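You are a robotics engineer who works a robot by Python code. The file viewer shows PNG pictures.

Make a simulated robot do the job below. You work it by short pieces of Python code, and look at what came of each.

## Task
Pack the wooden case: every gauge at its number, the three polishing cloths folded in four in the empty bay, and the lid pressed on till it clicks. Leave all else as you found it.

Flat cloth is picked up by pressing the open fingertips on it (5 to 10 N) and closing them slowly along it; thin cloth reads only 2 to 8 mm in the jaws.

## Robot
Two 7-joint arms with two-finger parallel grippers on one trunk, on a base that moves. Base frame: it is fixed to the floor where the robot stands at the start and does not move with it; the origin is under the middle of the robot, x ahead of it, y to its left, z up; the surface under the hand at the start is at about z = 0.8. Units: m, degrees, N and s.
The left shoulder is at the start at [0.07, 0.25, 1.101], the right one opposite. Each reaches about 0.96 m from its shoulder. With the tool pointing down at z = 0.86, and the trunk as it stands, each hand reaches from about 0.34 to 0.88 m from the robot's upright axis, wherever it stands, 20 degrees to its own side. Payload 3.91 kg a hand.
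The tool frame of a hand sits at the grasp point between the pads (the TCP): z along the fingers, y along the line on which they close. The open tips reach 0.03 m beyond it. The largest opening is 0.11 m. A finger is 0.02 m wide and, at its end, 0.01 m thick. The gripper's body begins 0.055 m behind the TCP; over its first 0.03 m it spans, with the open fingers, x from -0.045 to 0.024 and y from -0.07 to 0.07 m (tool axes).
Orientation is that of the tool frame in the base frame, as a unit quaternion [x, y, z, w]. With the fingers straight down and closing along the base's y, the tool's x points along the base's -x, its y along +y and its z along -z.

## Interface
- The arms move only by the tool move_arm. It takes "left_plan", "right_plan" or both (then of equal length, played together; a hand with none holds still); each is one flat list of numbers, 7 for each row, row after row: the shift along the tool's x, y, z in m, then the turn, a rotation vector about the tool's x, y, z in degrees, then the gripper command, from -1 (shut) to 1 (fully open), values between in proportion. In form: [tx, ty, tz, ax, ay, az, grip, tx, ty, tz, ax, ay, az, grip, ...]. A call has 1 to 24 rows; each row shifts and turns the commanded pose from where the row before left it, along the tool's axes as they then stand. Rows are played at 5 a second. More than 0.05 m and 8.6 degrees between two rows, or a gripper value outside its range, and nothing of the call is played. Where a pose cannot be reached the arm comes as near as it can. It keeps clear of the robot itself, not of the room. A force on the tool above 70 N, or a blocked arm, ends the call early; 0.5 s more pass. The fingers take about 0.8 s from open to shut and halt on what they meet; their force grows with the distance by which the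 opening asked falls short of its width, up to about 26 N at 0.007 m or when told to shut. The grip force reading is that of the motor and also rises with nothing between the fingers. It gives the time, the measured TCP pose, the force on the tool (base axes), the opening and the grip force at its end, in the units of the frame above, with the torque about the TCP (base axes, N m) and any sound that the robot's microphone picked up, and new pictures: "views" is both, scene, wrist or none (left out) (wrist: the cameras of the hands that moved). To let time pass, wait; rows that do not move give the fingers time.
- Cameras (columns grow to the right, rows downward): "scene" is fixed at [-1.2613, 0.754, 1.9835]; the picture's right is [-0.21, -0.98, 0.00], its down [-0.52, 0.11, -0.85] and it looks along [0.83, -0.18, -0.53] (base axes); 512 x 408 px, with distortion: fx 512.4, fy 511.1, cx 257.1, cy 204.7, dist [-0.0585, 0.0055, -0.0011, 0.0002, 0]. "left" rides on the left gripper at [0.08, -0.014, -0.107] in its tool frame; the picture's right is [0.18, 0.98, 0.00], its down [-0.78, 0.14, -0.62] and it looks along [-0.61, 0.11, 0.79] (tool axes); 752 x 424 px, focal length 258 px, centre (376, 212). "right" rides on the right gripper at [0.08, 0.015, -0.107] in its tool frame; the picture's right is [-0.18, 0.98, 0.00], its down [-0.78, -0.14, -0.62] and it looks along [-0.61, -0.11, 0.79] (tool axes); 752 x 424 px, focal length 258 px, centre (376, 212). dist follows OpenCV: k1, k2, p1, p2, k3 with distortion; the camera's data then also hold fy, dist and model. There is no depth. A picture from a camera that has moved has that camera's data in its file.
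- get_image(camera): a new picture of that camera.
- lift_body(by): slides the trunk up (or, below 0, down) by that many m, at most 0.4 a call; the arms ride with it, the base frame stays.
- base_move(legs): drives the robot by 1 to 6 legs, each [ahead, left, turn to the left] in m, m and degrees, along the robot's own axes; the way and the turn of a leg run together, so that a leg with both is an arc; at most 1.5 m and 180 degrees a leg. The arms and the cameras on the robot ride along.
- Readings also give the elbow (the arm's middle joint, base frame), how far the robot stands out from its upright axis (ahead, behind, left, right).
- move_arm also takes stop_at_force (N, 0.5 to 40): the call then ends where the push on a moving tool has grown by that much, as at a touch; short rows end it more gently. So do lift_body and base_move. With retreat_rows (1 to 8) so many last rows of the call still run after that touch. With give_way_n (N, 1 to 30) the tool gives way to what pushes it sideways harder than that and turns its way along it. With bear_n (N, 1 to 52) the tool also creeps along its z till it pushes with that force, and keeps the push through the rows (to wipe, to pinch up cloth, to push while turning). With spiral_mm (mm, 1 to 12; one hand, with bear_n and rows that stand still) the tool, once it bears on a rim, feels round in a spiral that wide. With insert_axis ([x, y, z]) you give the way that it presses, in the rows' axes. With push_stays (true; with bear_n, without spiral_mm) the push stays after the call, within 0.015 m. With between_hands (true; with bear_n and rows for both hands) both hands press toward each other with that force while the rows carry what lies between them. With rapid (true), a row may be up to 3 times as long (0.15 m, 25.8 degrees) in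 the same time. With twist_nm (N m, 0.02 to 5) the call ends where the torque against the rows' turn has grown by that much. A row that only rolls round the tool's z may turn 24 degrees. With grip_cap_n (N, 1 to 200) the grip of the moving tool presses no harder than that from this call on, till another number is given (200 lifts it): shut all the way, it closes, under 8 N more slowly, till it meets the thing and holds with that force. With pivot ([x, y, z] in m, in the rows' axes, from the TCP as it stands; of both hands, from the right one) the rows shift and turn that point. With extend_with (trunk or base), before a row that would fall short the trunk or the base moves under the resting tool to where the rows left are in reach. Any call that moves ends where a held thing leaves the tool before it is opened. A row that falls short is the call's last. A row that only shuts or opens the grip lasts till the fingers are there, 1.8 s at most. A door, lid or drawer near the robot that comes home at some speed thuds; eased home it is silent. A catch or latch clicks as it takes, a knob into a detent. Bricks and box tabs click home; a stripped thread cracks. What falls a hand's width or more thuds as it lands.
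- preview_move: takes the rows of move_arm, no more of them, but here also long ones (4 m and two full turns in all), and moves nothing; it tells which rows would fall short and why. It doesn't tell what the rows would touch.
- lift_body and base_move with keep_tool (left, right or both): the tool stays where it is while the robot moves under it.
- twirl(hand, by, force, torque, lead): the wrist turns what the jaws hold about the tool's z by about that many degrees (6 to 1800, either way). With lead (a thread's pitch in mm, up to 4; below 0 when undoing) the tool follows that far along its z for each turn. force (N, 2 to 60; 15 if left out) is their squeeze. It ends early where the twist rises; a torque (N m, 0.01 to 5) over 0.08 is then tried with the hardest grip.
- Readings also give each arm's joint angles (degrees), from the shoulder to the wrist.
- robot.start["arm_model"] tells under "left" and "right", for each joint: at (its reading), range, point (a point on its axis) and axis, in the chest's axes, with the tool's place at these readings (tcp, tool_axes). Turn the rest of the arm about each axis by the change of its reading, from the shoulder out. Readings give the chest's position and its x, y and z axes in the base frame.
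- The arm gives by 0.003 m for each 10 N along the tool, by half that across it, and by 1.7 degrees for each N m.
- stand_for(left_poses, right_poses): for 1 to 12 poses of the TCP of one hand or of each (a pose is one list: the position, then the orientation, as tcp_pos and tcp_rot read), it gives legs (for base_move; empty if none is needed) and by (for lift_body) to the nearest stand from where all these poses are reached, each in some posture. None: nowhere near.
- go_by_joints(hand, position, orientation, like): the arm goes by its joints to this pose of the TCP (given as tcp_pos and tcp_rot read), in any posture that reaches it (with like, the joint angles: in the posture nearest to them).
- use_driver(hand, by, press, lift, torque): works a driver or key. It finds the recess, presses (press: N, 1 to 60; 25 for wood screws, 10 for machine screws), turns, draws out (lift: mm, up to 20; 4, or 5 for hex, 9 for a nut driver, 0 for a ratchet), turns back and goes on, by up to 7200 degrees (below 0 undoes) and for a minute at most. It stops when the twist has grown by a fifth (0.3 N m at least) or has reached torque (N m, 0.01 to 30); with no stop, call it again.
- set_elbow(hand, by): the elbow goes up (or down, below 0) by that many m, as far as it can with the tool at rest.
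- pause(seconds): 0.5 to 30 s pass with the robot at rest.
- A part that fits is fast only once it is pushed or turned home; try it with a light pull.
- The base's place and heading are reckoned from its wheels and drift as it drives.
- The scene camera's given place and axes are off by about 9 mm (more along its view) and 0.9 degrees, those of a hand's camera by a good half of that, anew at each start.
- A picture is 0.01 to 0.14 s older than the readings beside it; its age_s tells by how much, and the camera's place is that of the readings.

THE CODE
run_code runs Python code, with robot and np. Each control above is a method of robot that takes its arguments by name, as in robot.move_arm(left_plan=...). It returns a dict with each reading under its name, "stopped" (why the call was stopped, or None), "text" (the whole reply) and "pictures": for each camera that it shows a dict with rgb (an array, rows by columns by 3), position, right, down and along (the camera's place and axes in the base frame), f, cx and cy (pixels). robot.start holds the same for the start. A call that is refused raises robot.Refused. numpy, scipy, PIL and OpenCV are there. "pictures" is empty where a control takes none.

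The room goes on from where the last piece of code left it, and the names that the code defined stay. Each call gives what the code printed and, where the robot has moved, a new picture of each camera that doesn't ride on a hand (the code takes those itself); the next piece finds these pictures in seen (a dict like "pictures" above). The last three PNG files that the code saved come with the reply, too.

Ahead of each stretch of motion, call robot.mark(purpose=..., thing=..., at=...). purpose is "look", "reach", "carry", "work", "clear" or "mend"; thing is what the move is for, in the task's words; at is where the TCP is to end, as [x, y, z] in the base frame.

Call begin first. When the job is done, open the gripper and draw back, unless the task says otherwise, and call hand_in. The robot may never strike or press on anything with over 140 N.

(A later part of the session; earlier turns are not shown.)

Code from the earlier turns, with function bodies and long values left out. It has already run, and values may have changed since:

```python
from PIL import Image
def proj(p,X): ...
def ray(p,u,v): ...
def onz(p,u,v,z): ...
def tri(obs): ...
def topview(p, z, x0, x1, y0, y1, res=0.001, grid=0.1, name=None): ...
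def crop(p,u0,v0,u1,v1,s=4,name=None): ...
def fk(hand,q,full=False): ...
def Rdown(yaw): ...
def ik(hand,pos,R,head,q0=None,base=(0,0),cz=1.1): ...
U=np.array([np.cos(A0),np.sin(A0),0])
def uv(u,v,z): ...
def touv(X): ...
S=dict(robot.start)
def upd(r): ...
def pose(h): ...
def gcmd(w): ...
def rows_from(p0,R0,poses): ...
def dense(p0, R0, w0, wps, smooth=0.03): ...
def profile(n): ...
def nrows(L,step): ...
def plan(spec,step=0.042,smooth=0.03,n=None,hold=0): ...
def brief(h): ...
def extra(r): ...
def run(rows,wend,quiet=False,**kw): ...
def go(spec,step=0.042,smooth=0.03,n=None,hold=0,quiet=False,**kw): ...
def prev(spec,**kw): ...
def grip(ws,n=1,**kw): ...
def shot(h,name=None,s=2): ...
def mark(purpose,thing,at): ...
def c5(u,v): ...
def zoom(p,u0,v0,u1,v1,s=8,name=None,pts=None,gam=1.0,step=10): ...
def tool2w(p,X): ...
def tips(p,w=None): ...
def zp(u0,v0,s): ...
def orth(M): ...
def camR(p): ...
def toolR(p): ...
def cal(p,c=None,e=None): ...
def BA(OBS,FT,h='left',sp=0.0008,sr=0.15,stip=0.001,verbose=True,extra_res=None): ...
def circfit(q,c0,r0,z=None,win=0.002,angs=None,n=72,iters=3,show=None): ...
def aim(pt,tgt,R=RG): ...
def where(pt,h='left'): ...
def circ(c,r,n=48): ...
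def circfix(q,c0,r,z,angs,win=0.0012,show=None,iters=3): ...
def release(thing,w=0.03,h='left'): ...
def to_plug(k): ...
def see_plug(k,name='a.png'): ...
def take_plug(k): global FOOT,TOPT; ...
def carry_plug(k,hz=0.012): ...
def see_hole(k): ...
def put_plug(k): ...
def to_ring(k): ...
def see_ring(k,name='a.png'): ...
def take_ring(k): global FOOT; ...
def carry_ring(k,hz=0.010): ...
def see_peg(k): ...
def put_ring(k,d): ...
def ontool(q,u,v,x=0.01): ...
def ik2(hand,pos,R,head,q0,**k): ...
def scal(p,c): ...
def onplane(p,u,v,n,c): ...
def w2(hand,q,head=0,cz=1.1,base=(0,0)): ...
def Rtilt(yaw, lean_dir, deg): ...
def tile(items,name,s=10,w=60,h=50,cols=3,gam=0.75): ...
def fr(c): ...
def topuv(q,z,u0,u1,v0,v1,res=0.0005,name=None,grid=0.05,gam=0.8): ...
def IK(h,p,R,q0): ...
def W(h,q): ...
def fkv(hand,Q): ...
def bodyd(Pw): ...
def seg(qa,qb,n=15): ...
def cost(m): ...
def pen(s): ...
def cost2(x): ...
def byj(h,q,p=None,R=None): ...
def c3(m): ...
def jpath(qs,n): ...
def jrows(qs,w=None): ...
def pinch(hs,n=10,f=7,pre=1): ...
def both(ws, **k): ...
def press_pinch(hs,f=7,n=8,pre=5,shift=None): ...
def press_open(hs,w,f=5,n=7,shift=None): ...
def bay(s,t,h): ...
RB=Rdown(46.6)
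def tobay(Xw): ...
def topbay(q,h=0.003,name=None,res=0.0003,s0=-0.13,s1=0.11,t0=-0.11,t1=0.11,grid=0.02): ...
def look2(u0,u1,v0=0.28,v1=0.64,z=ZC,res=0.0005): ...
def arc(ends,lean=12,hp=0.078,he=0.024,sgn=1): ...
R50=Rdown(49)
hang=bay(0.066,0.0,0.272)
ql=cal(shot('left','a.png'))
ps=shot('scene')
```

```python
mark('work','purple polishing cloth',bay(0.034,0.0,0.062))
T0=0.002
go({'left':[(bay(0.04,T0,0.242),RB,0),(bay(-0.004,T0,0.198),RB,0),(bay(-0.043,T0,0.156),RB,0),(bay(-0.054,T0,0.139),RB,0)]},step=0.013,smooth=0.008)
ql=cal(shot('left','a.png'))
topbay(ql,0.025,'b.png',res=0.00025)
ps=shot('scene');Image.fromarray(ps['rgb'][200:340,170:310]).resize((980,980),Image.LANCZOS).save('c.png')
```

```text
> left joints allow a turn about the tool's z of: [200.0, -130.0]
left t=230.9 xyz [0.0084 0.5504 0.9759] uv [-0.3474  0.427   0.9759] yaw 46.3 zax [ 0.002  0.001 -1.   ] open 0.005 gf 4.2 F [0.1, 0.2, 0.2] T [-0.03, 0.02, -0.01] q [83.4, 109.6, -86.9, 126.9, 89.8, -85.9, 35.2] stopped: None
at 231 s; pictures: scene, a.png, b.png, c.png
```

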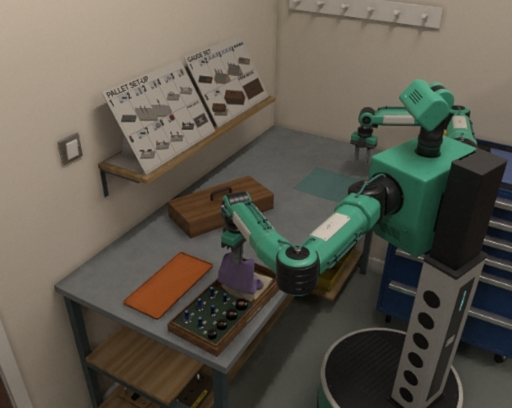

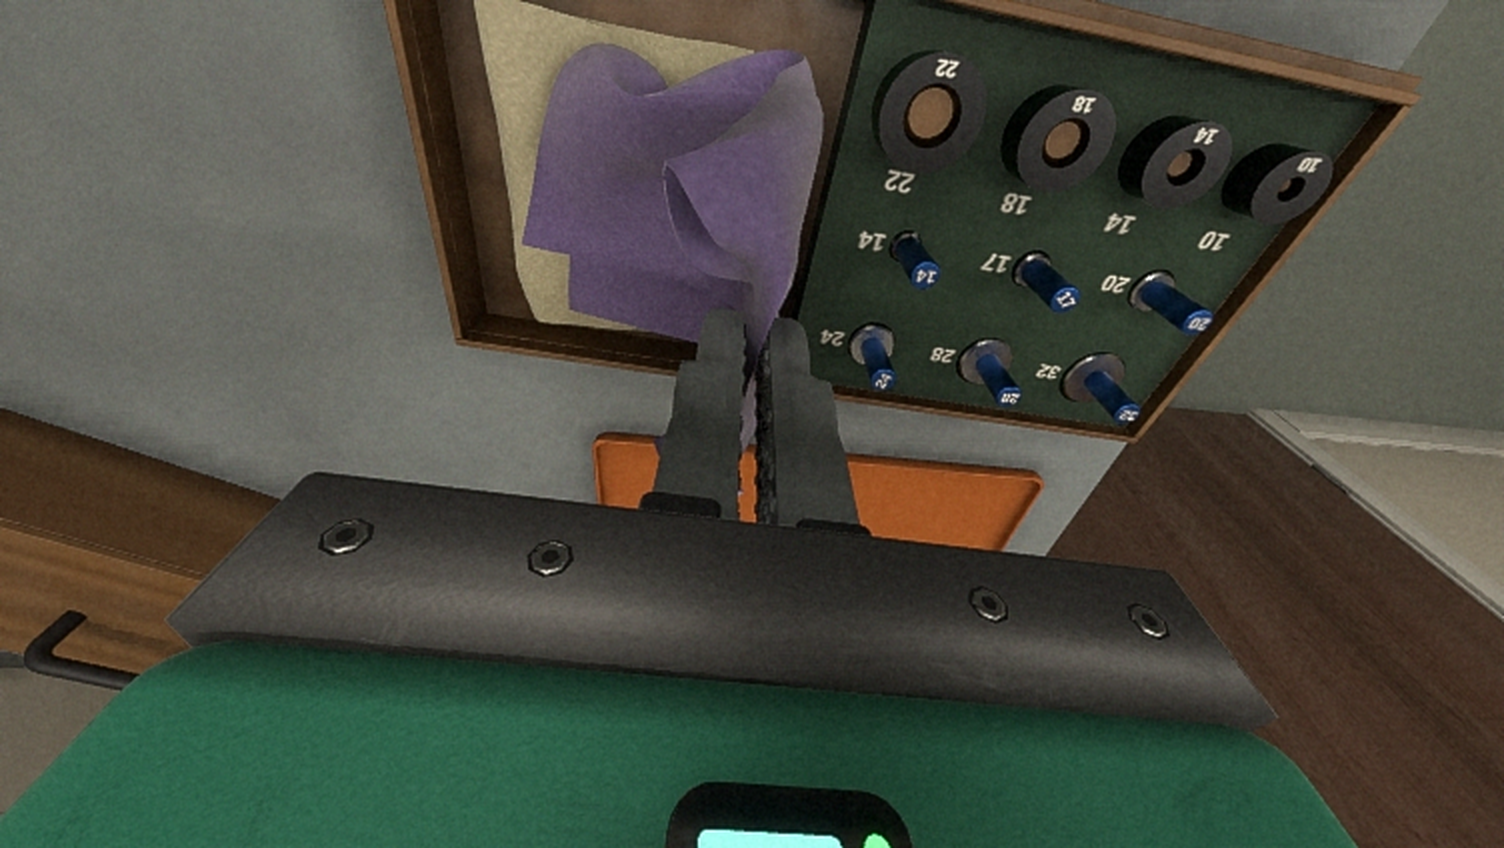

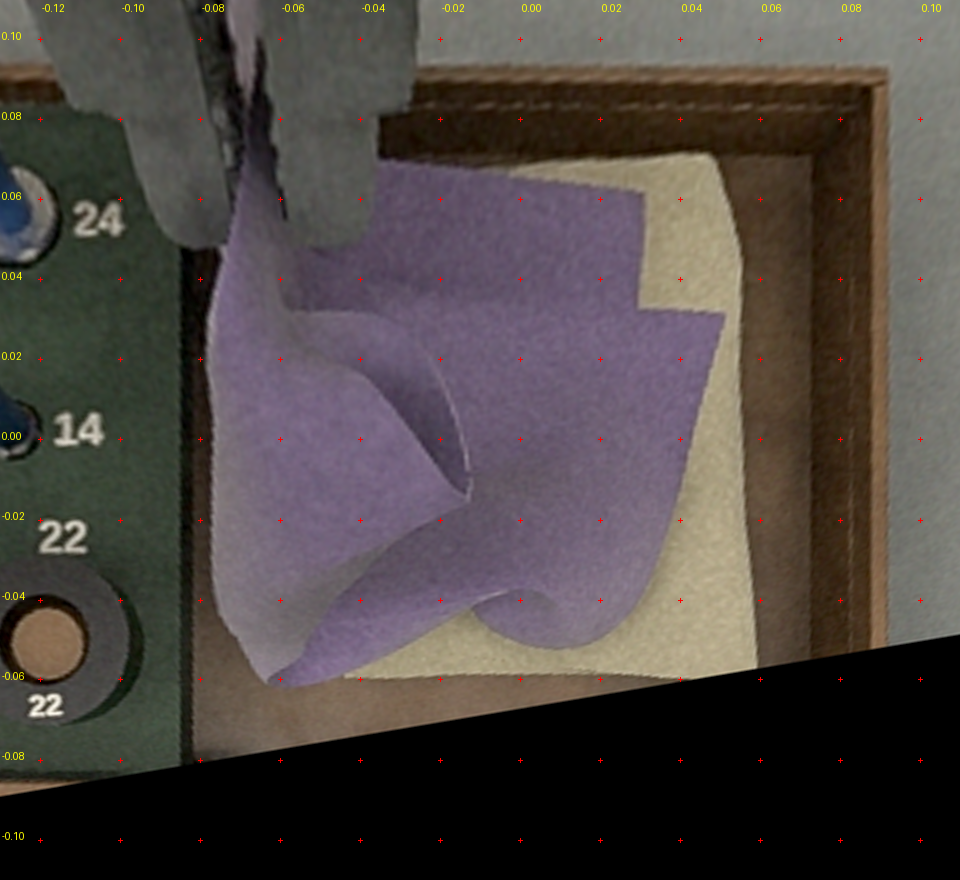

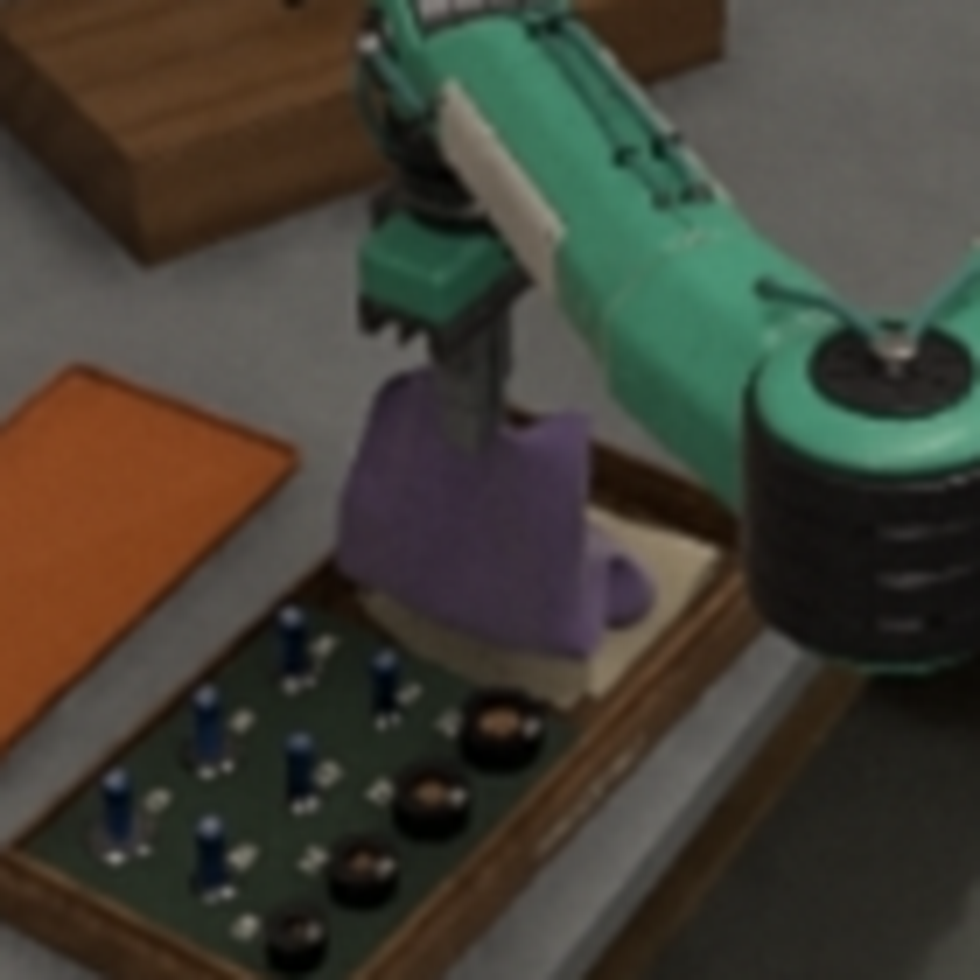

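```python
acc=np.mean([shot('left')['rgb'].astype(float) for i in range(4)],0)
im=np.clip(255*((acc[0:200,220:440]/255.)**0.8)*1.25,0,255).astype(np.uint8)
Image.fromarray(im).resize((1320,1200),Image.LANCZOS).save('a.png')
acc=np.mean([shot('scene')['rgb'].astype(float) for i in range(6)],0)
im=np.clip(255*((acc[240:310,205:285]/255.)**0.8)*1.4,0,255).astype(np.uint8)
Image.fromarray(im).resize((1120,980),Image.BICUBIC).save('b.png')
```

```text
at 231 s; pictures: a.png, b.png
```

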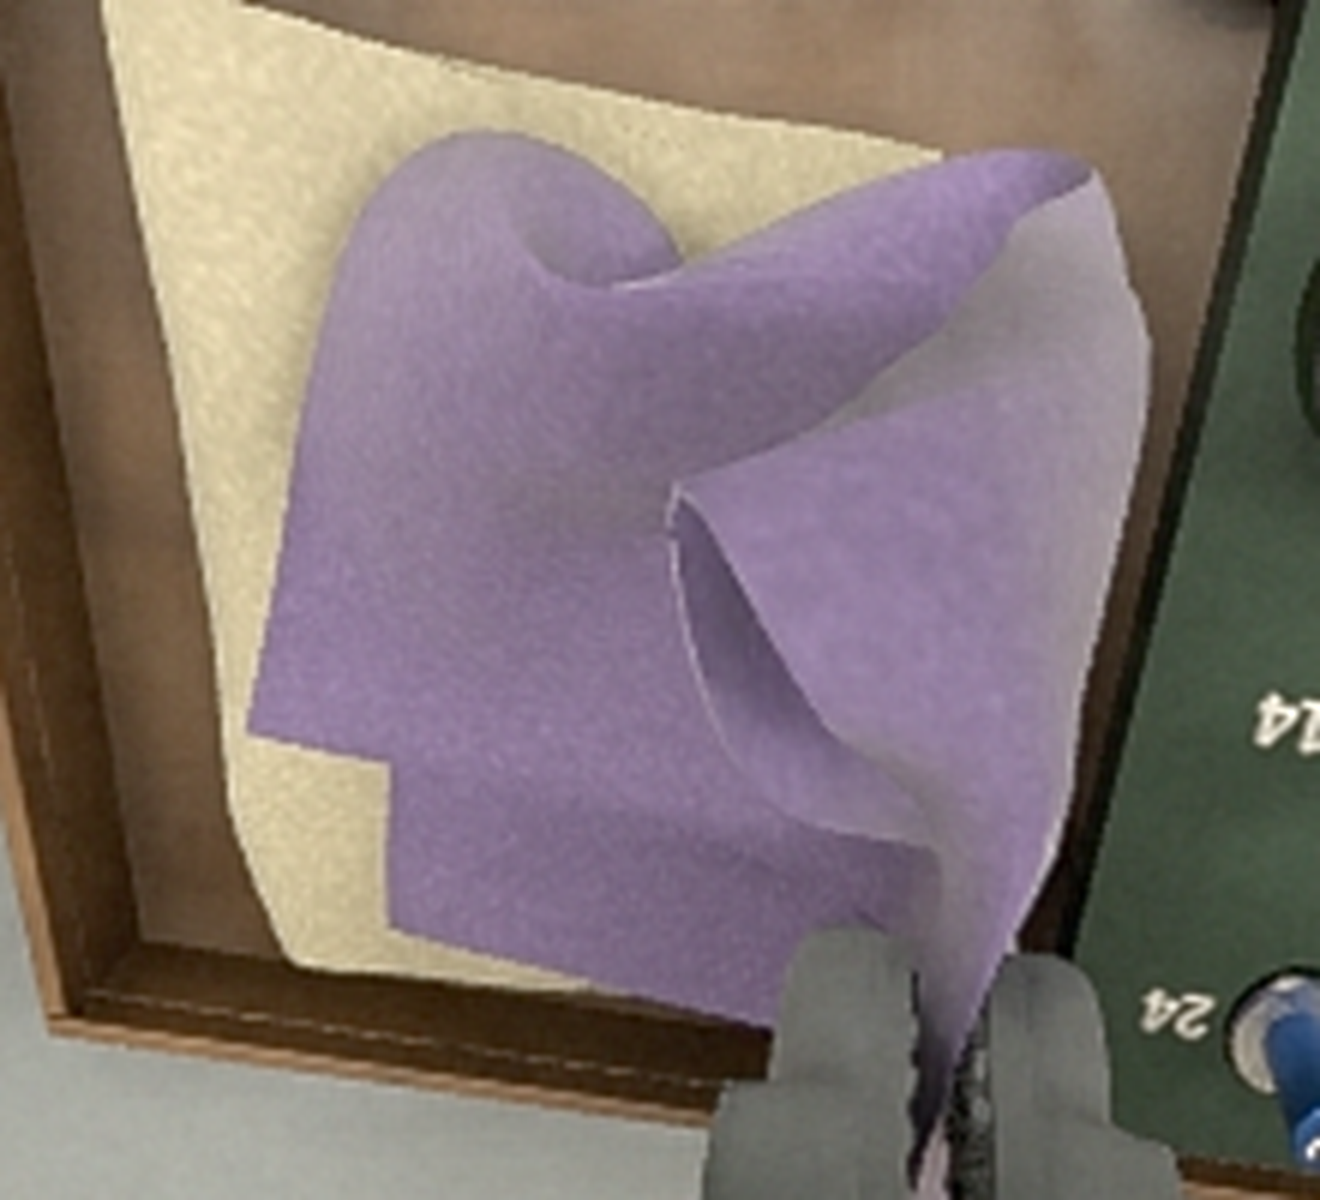

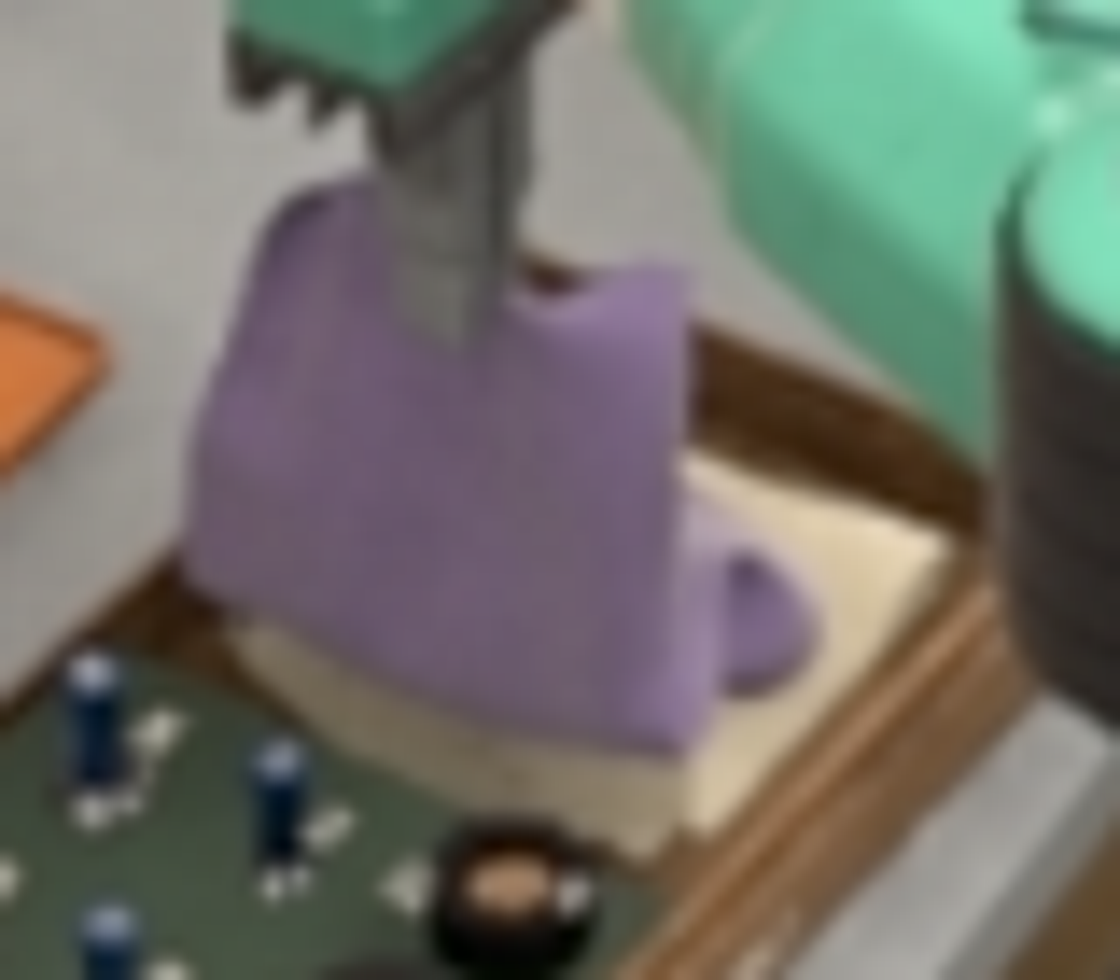

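```python
mark('mend','purple polishing cloth',bay(0.135,T0,0.125))
sp={'left':[(bay(-0.02,T0,0.19),RB,0),(bay(0.02,T0,0.25),RB,0),(bay(0.07,T0,0.28),RB,0),(bay(0.16,T0,0.28),RB,0),(bay(0.33,T0,0.24),RB,0)]}
go(sp,step=0.03,smooth=0.025)
sp={'left':[(bay(0.30,T0,0.215),RB,0),(bay(0.22,T0,0.165),RB,0),(bay(0.135,T0,0.125),RB,0)]}
go(sp,step=0.018,smooth=0.015)
ql=cal(shot('left','a.png'))
topbay(ql,-0.004,'b.png',res=0.0003,s0=0.03,s1=0.38)
ps=shot('scene');Image.fromarray(ps['rgb'][180:320,200:340]).resize((980,980),Image.LANCZOS).save('c.png')
```

```text
> left joints allow a turn about the tool's z of: [270.0, -70.0]
left t=235.6 xyz [0.2869 0.2863 1.078 ] uv [0.0357 0.4037 1.078 ] yaw 46.8 zax [ 0.001 -0.002 -1.   ] open 0.005 gf 4.3 F [0.1, 0.3, -0.3] T [-0.05, 0.01, -0.01] q [92.4, 47.8, -76.5, 127.0, 100.5, -101.0, 98.9] stopped: None
   > left joints allow a turn about the tool's z of: [240.0, -100.0]
left t=239.1 xyz [0.1445 0.4206 0.9615] uv [-0.1597  0.4151  0.9615] yaw 46.4 zax [-0.002 -0.001 -1.   ] open 0.005 gf 4.0 F [0.3, 0.0, -0.1] T [-0.01, 0.04, 0.0] q [76.2, 83.8, -80.5, 136.5, 85.8, -88.1, 70.6] stopped: None
at 239 s; pictures: scene, a.png, b.png, c.png
```

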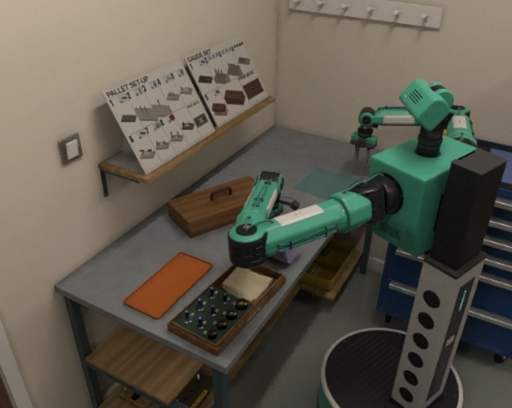

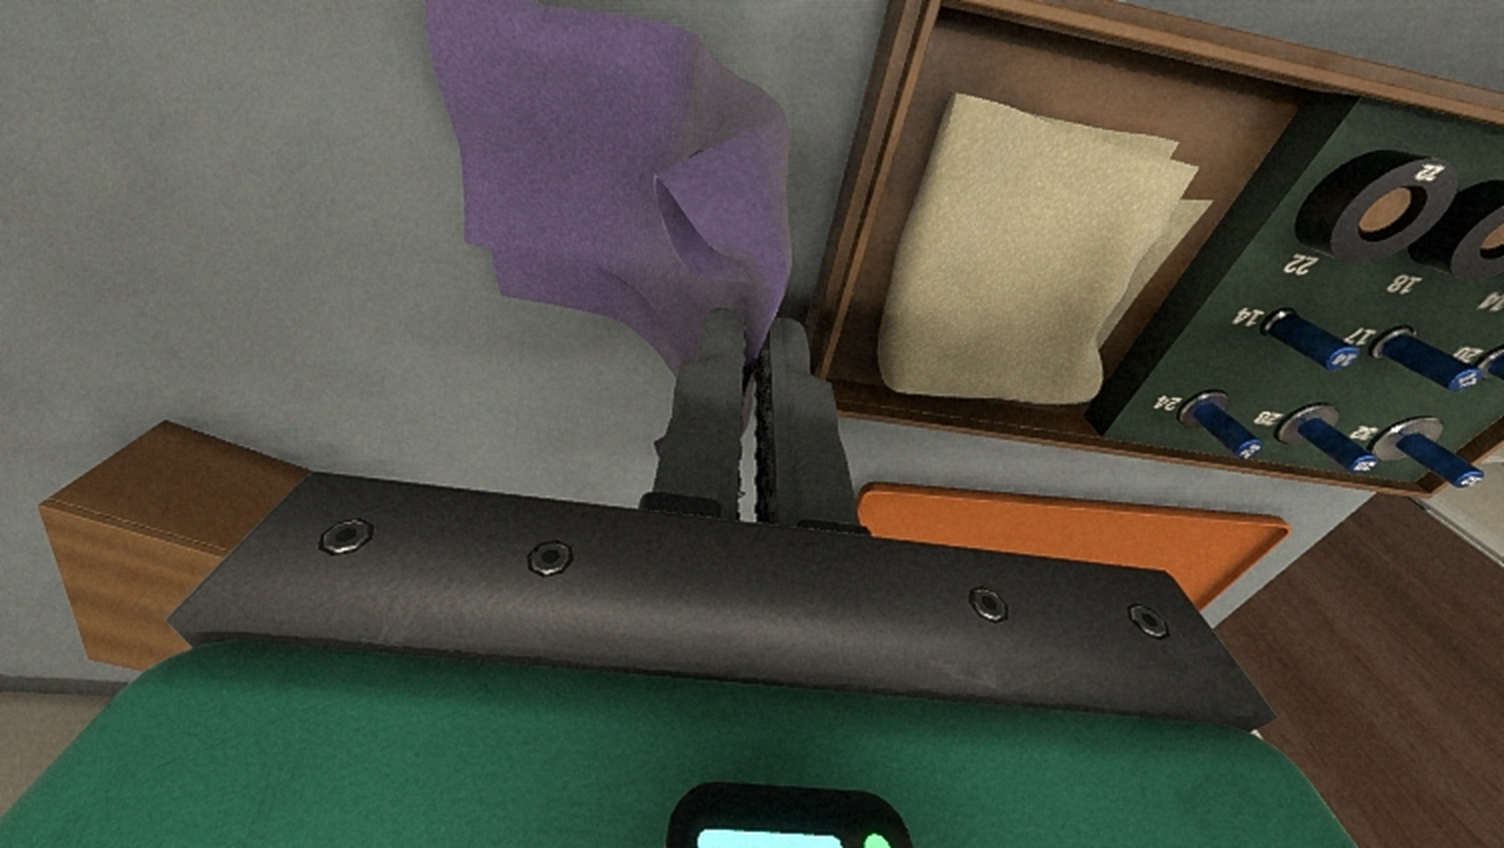

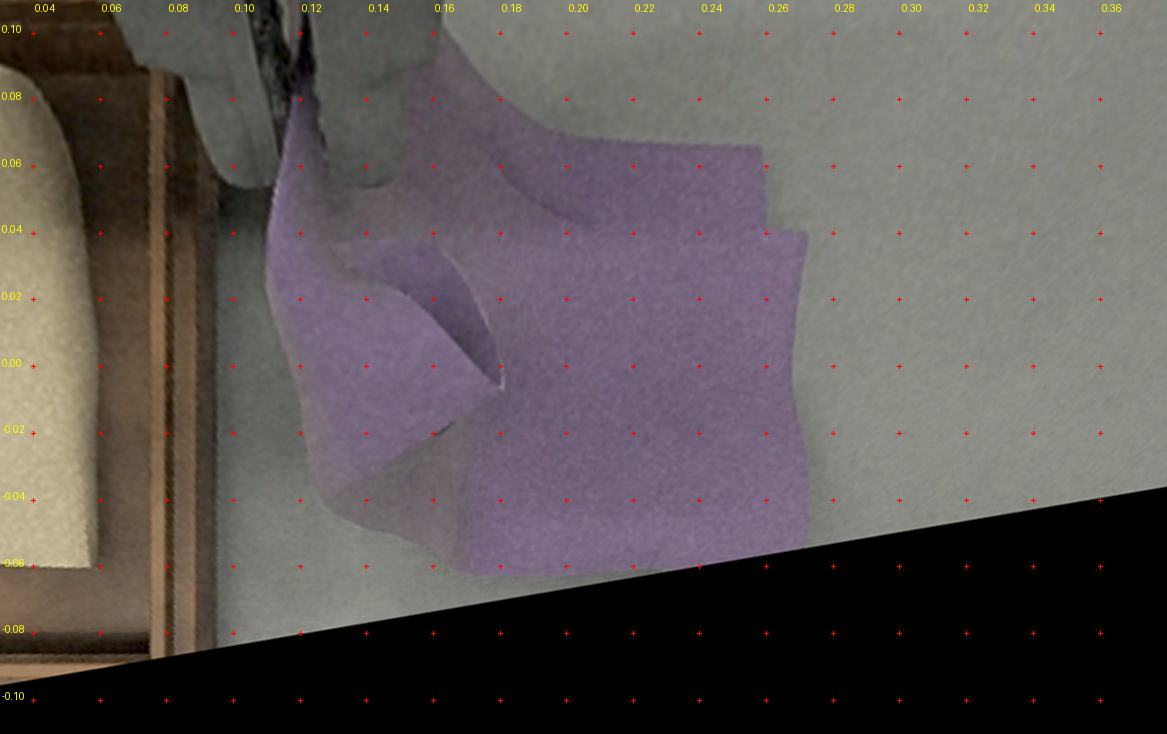

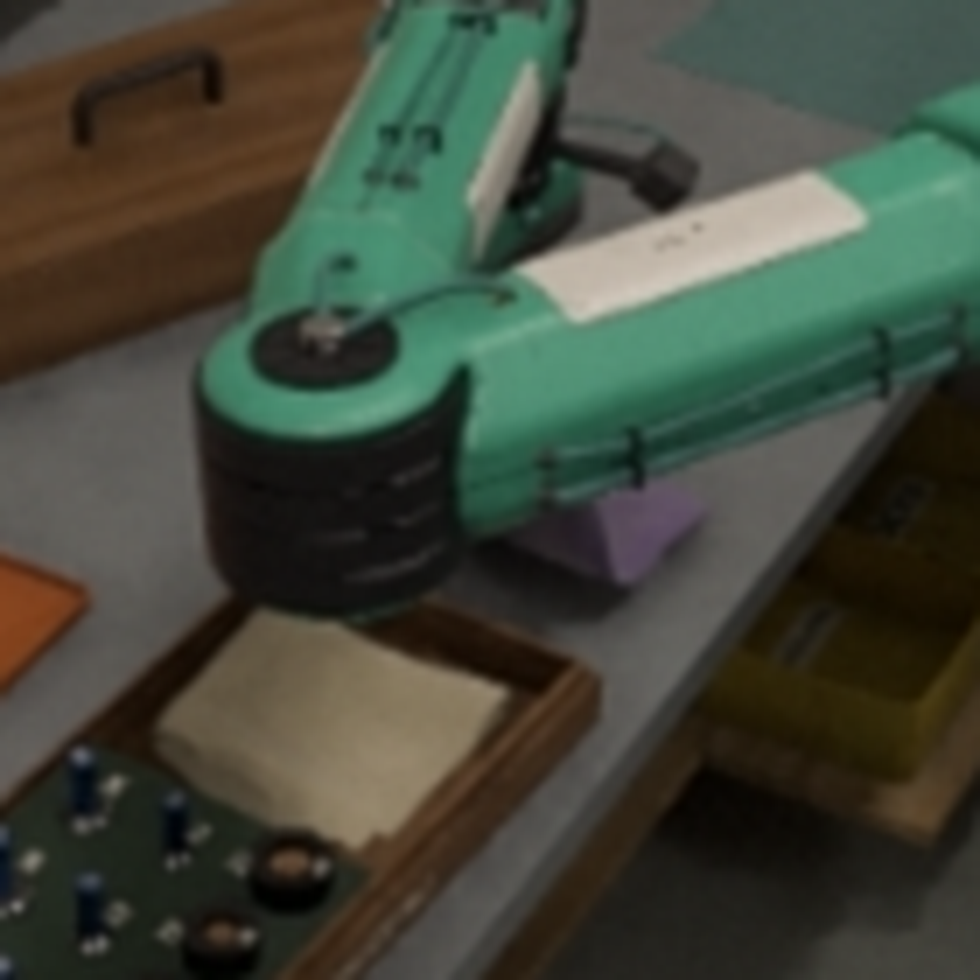

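```python
mark('carry','purple polishing cloth',bay(-0.06,T0,0.15))
sp={'left':[(bay(0.09,T0,0.15),RB,0),(bay(0.03,T0,0.165),RB,0),(bay(-0.02,T0,0.16),RB,0),(bay(-0.06,T0,0.15),RB,0)]}
go(sp,step=0.014,smooth=0.015)
ql=cal(shot('left','a.png'))
topbay(ql,0.03,'b.png',res=0.00025)
ps=shot('scene');Image.fromarray(ps['rgb'][200:340,170:310]).resize((980,980),Image.LANCZOS).save('c.png')
```

```text
> left joints allow a turn about the tool's z of: [200.0, -130.0]
left t=243.7 xyz [0.0031 0.5543 0.9869] uv [-0.3539  0.4266  0.9869] yaw 46.8 zax [-0.004 -0.002 -1.   ] open 0.005 gf 3.9 F [-0.2, 0.1, 0.0] T [-0.03, -0.03, 0.0] q [80.6, 110.3, -83.0, 126.4, 91.5, -86.7, 34.7] stopped: None
at 244 s; pictures: scene, a.png, b.png, c.png
```

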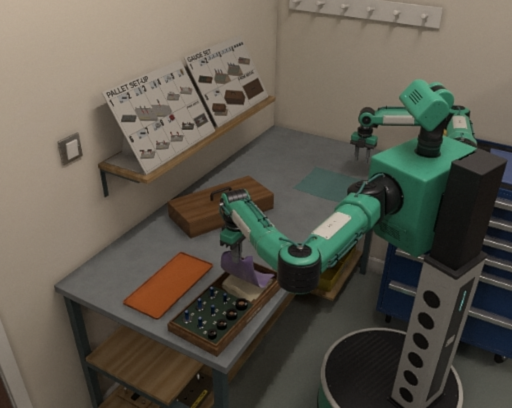

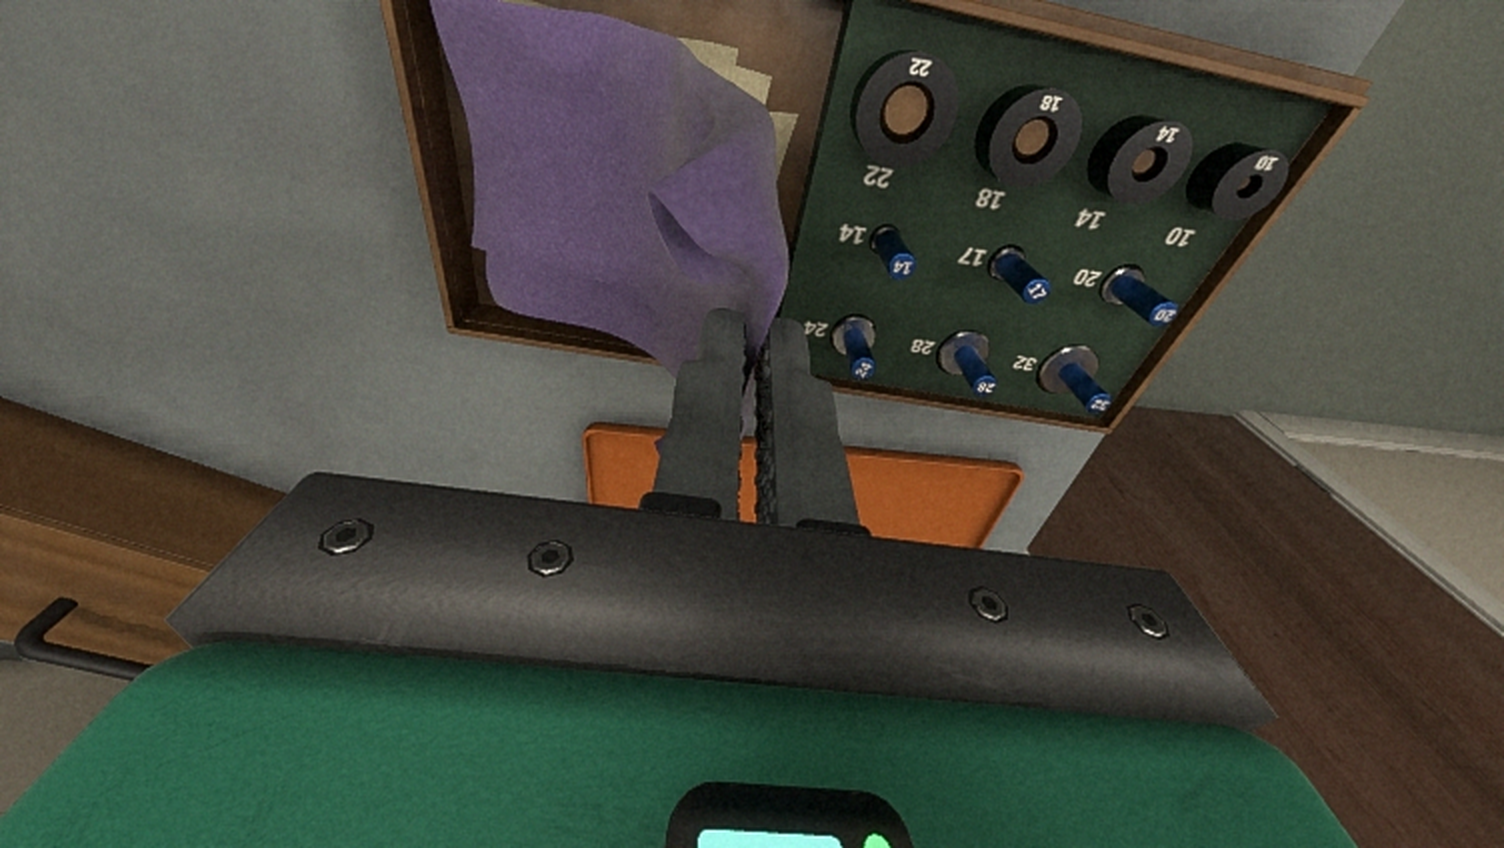

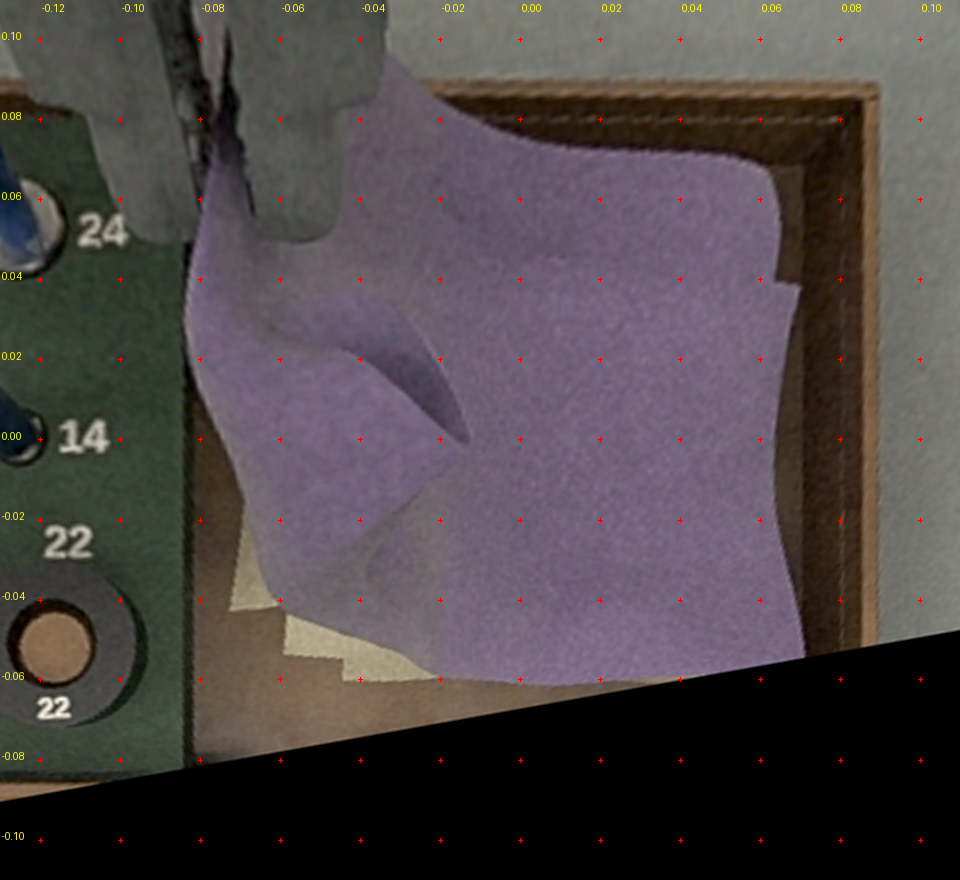

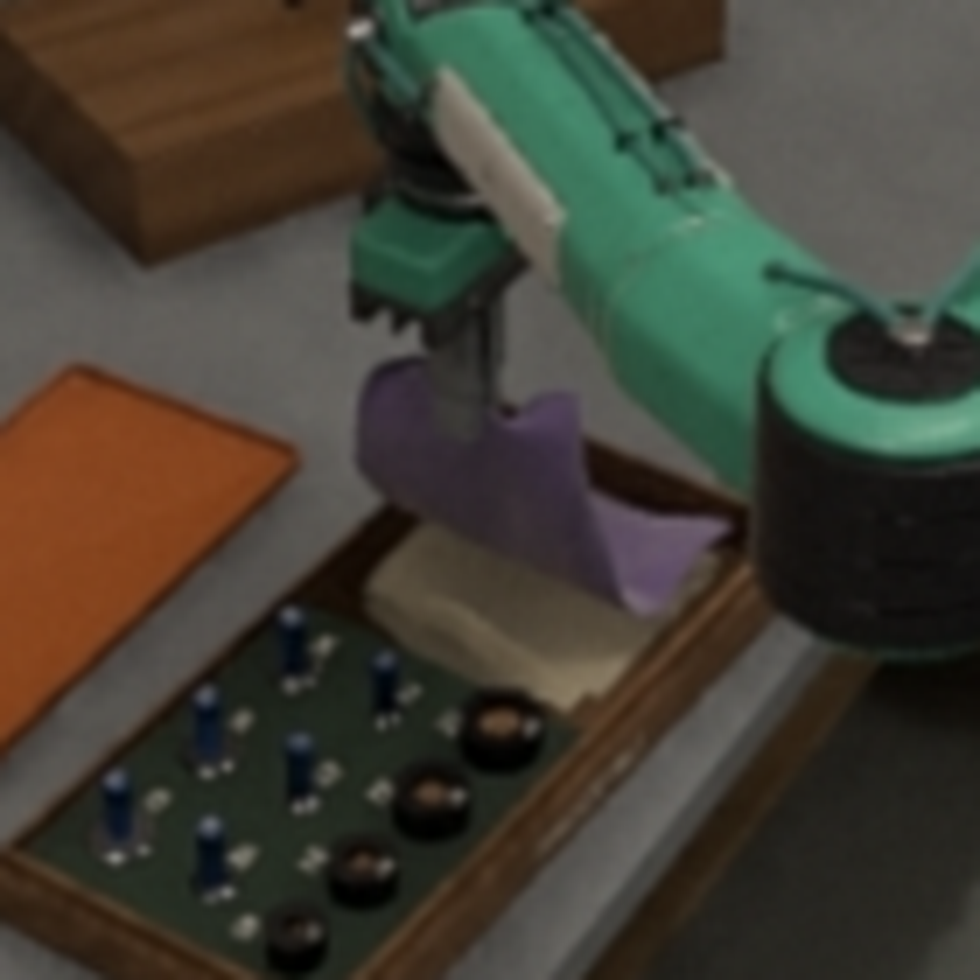

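```python
mark('work','purple polishing cloth',bay(0.034,T0,0.066))
sp={'left':[(bay(-0.067,T0,0.135),RB,0),(bay(-0.064,T0,0.12),RB,0),(bay(-0.044,T0,0.107),RB,0),(bay(-0.01,T0,0.096),RB,0),(bay(0.018,T0,0.08),RB,0),(bay(0.032,T0,0.067),RB,0)]}
go(sp,step=0.012,smooth=0.008)
ql=cal(shot('left','a.png'))
topbay(ql,0.04,'b.png',res=0.00025)
ps=shot('scene');Image.fromarray(ps['rgb'][200:340,170:310]).resize((980,980),Image.LANCZOS).save('c.png')
```

```text
> left joints allow a turn about the tool's z of: [220.0, -120.0]
left t=246.9 xyz [0.0705 0.4902 0.9043] uv [-0.2611  0.4208  0.9043] yaw 46.8 zax [ 0.003 -0.003 -1.   ] open 0.005 gf 4.4 F [-0.2, 0.2, 0.1] T [-0.04, -0.02, 0.0] q [73.1, 98.3, -90.1, 131.7, 80.6, -75.6, 53.1] stopped: None
at 247 s; pictures: scene, a.png, b.png, c.png
```

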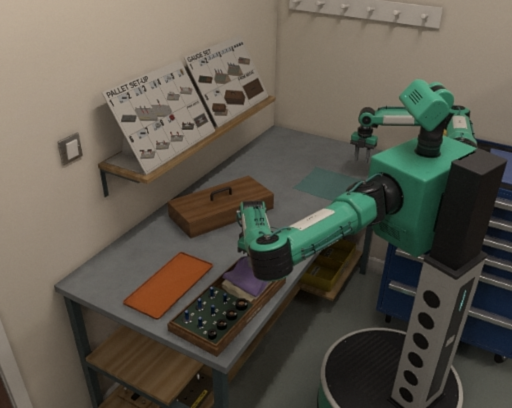

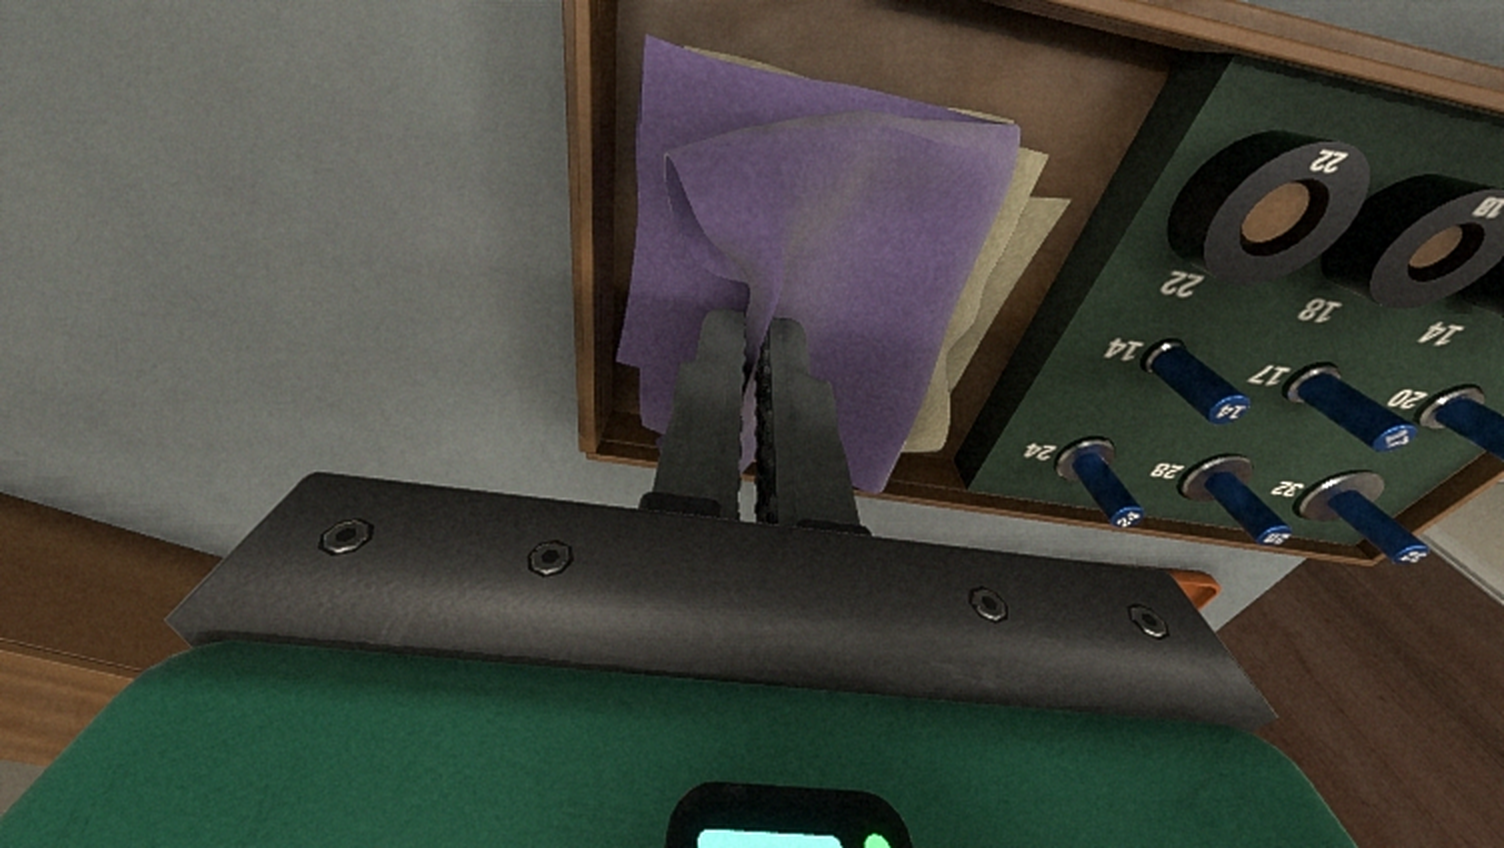

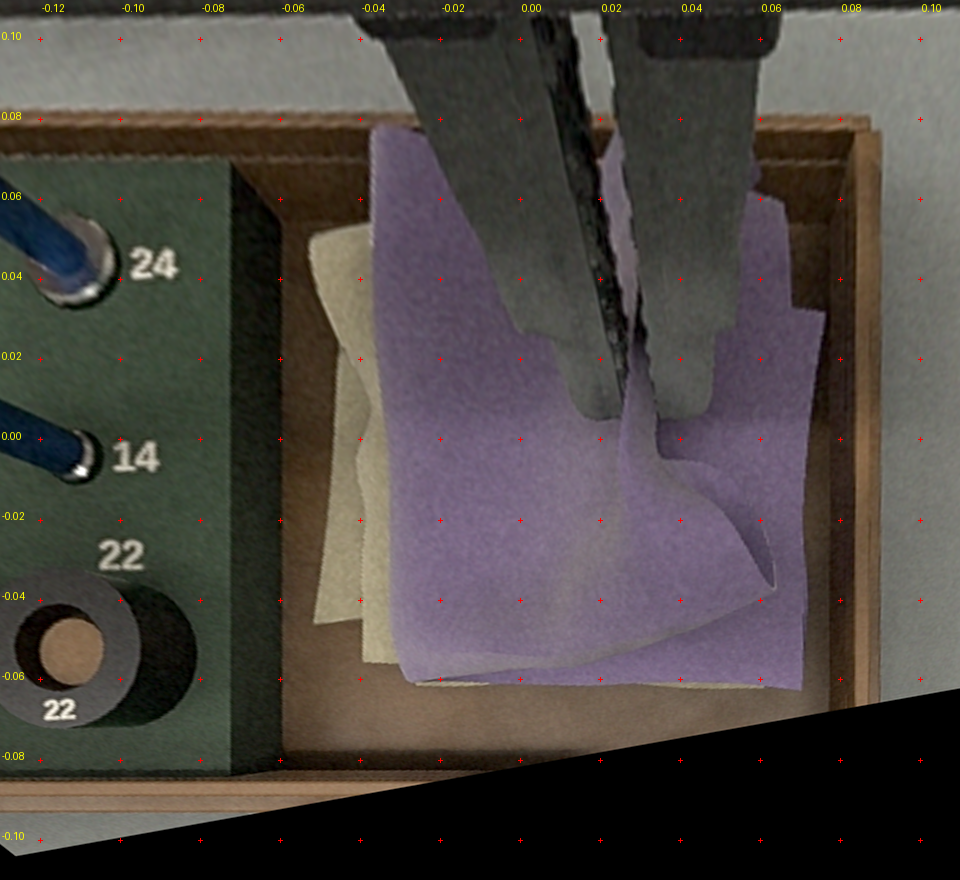

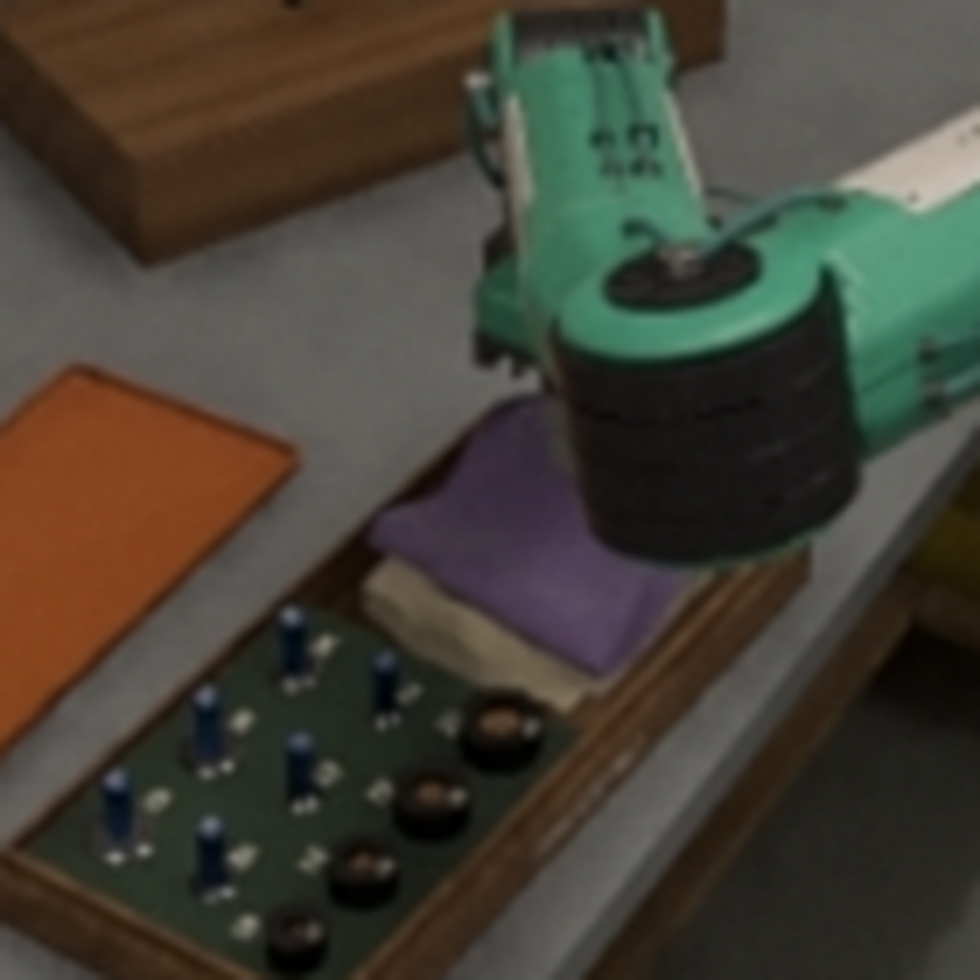

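```python
go({'left':[(bay(0.031,T0-0.002,0.053),RB,0)]},step=0.012,smooth=0.004,quiet=True)
mark('clear','purple polishing cloth',bay(0.04,0,0.14))
go({'left':[(bay(0.032,T0-0.002,0.054),RB,0.045)]},n=3,quiet=True)
go({'left':[(bay(0.033,0,0.085),RB,0.045),(bay(0.045,0,0.15),RB,0.04)]},step=0.025,smooth=0.015)
ql=cal(shot('left','a.png'))
topbay(ql,0.04,'b.png',res=0.00025)
ps=shot('scene');Image.fromarray(ps['rgb'][200:340,170:310]).resize((980,980),Image.LANCZOS).save('c.png')
```

```text
> left joints allow a turn about the tool's z of: [220.0, -110.0]
left t=250.0 xyz [0.0779 0.4809 0.9873] uv [-0.2494  0.4185  0.9873] yaw 46.8 zax [-0.003 -0.003 -1.   ] open 0.0392 gf 0.0 F [-0.4, 0.2, 0.1] T [-0.05, -0.06, -0.01] q [82.5, 98.5, -83.1, 134.3, 90.4, -88.8, 54.2] stopped: None
at 250 s; pictures: scene, a.png, b.png, c.png
```

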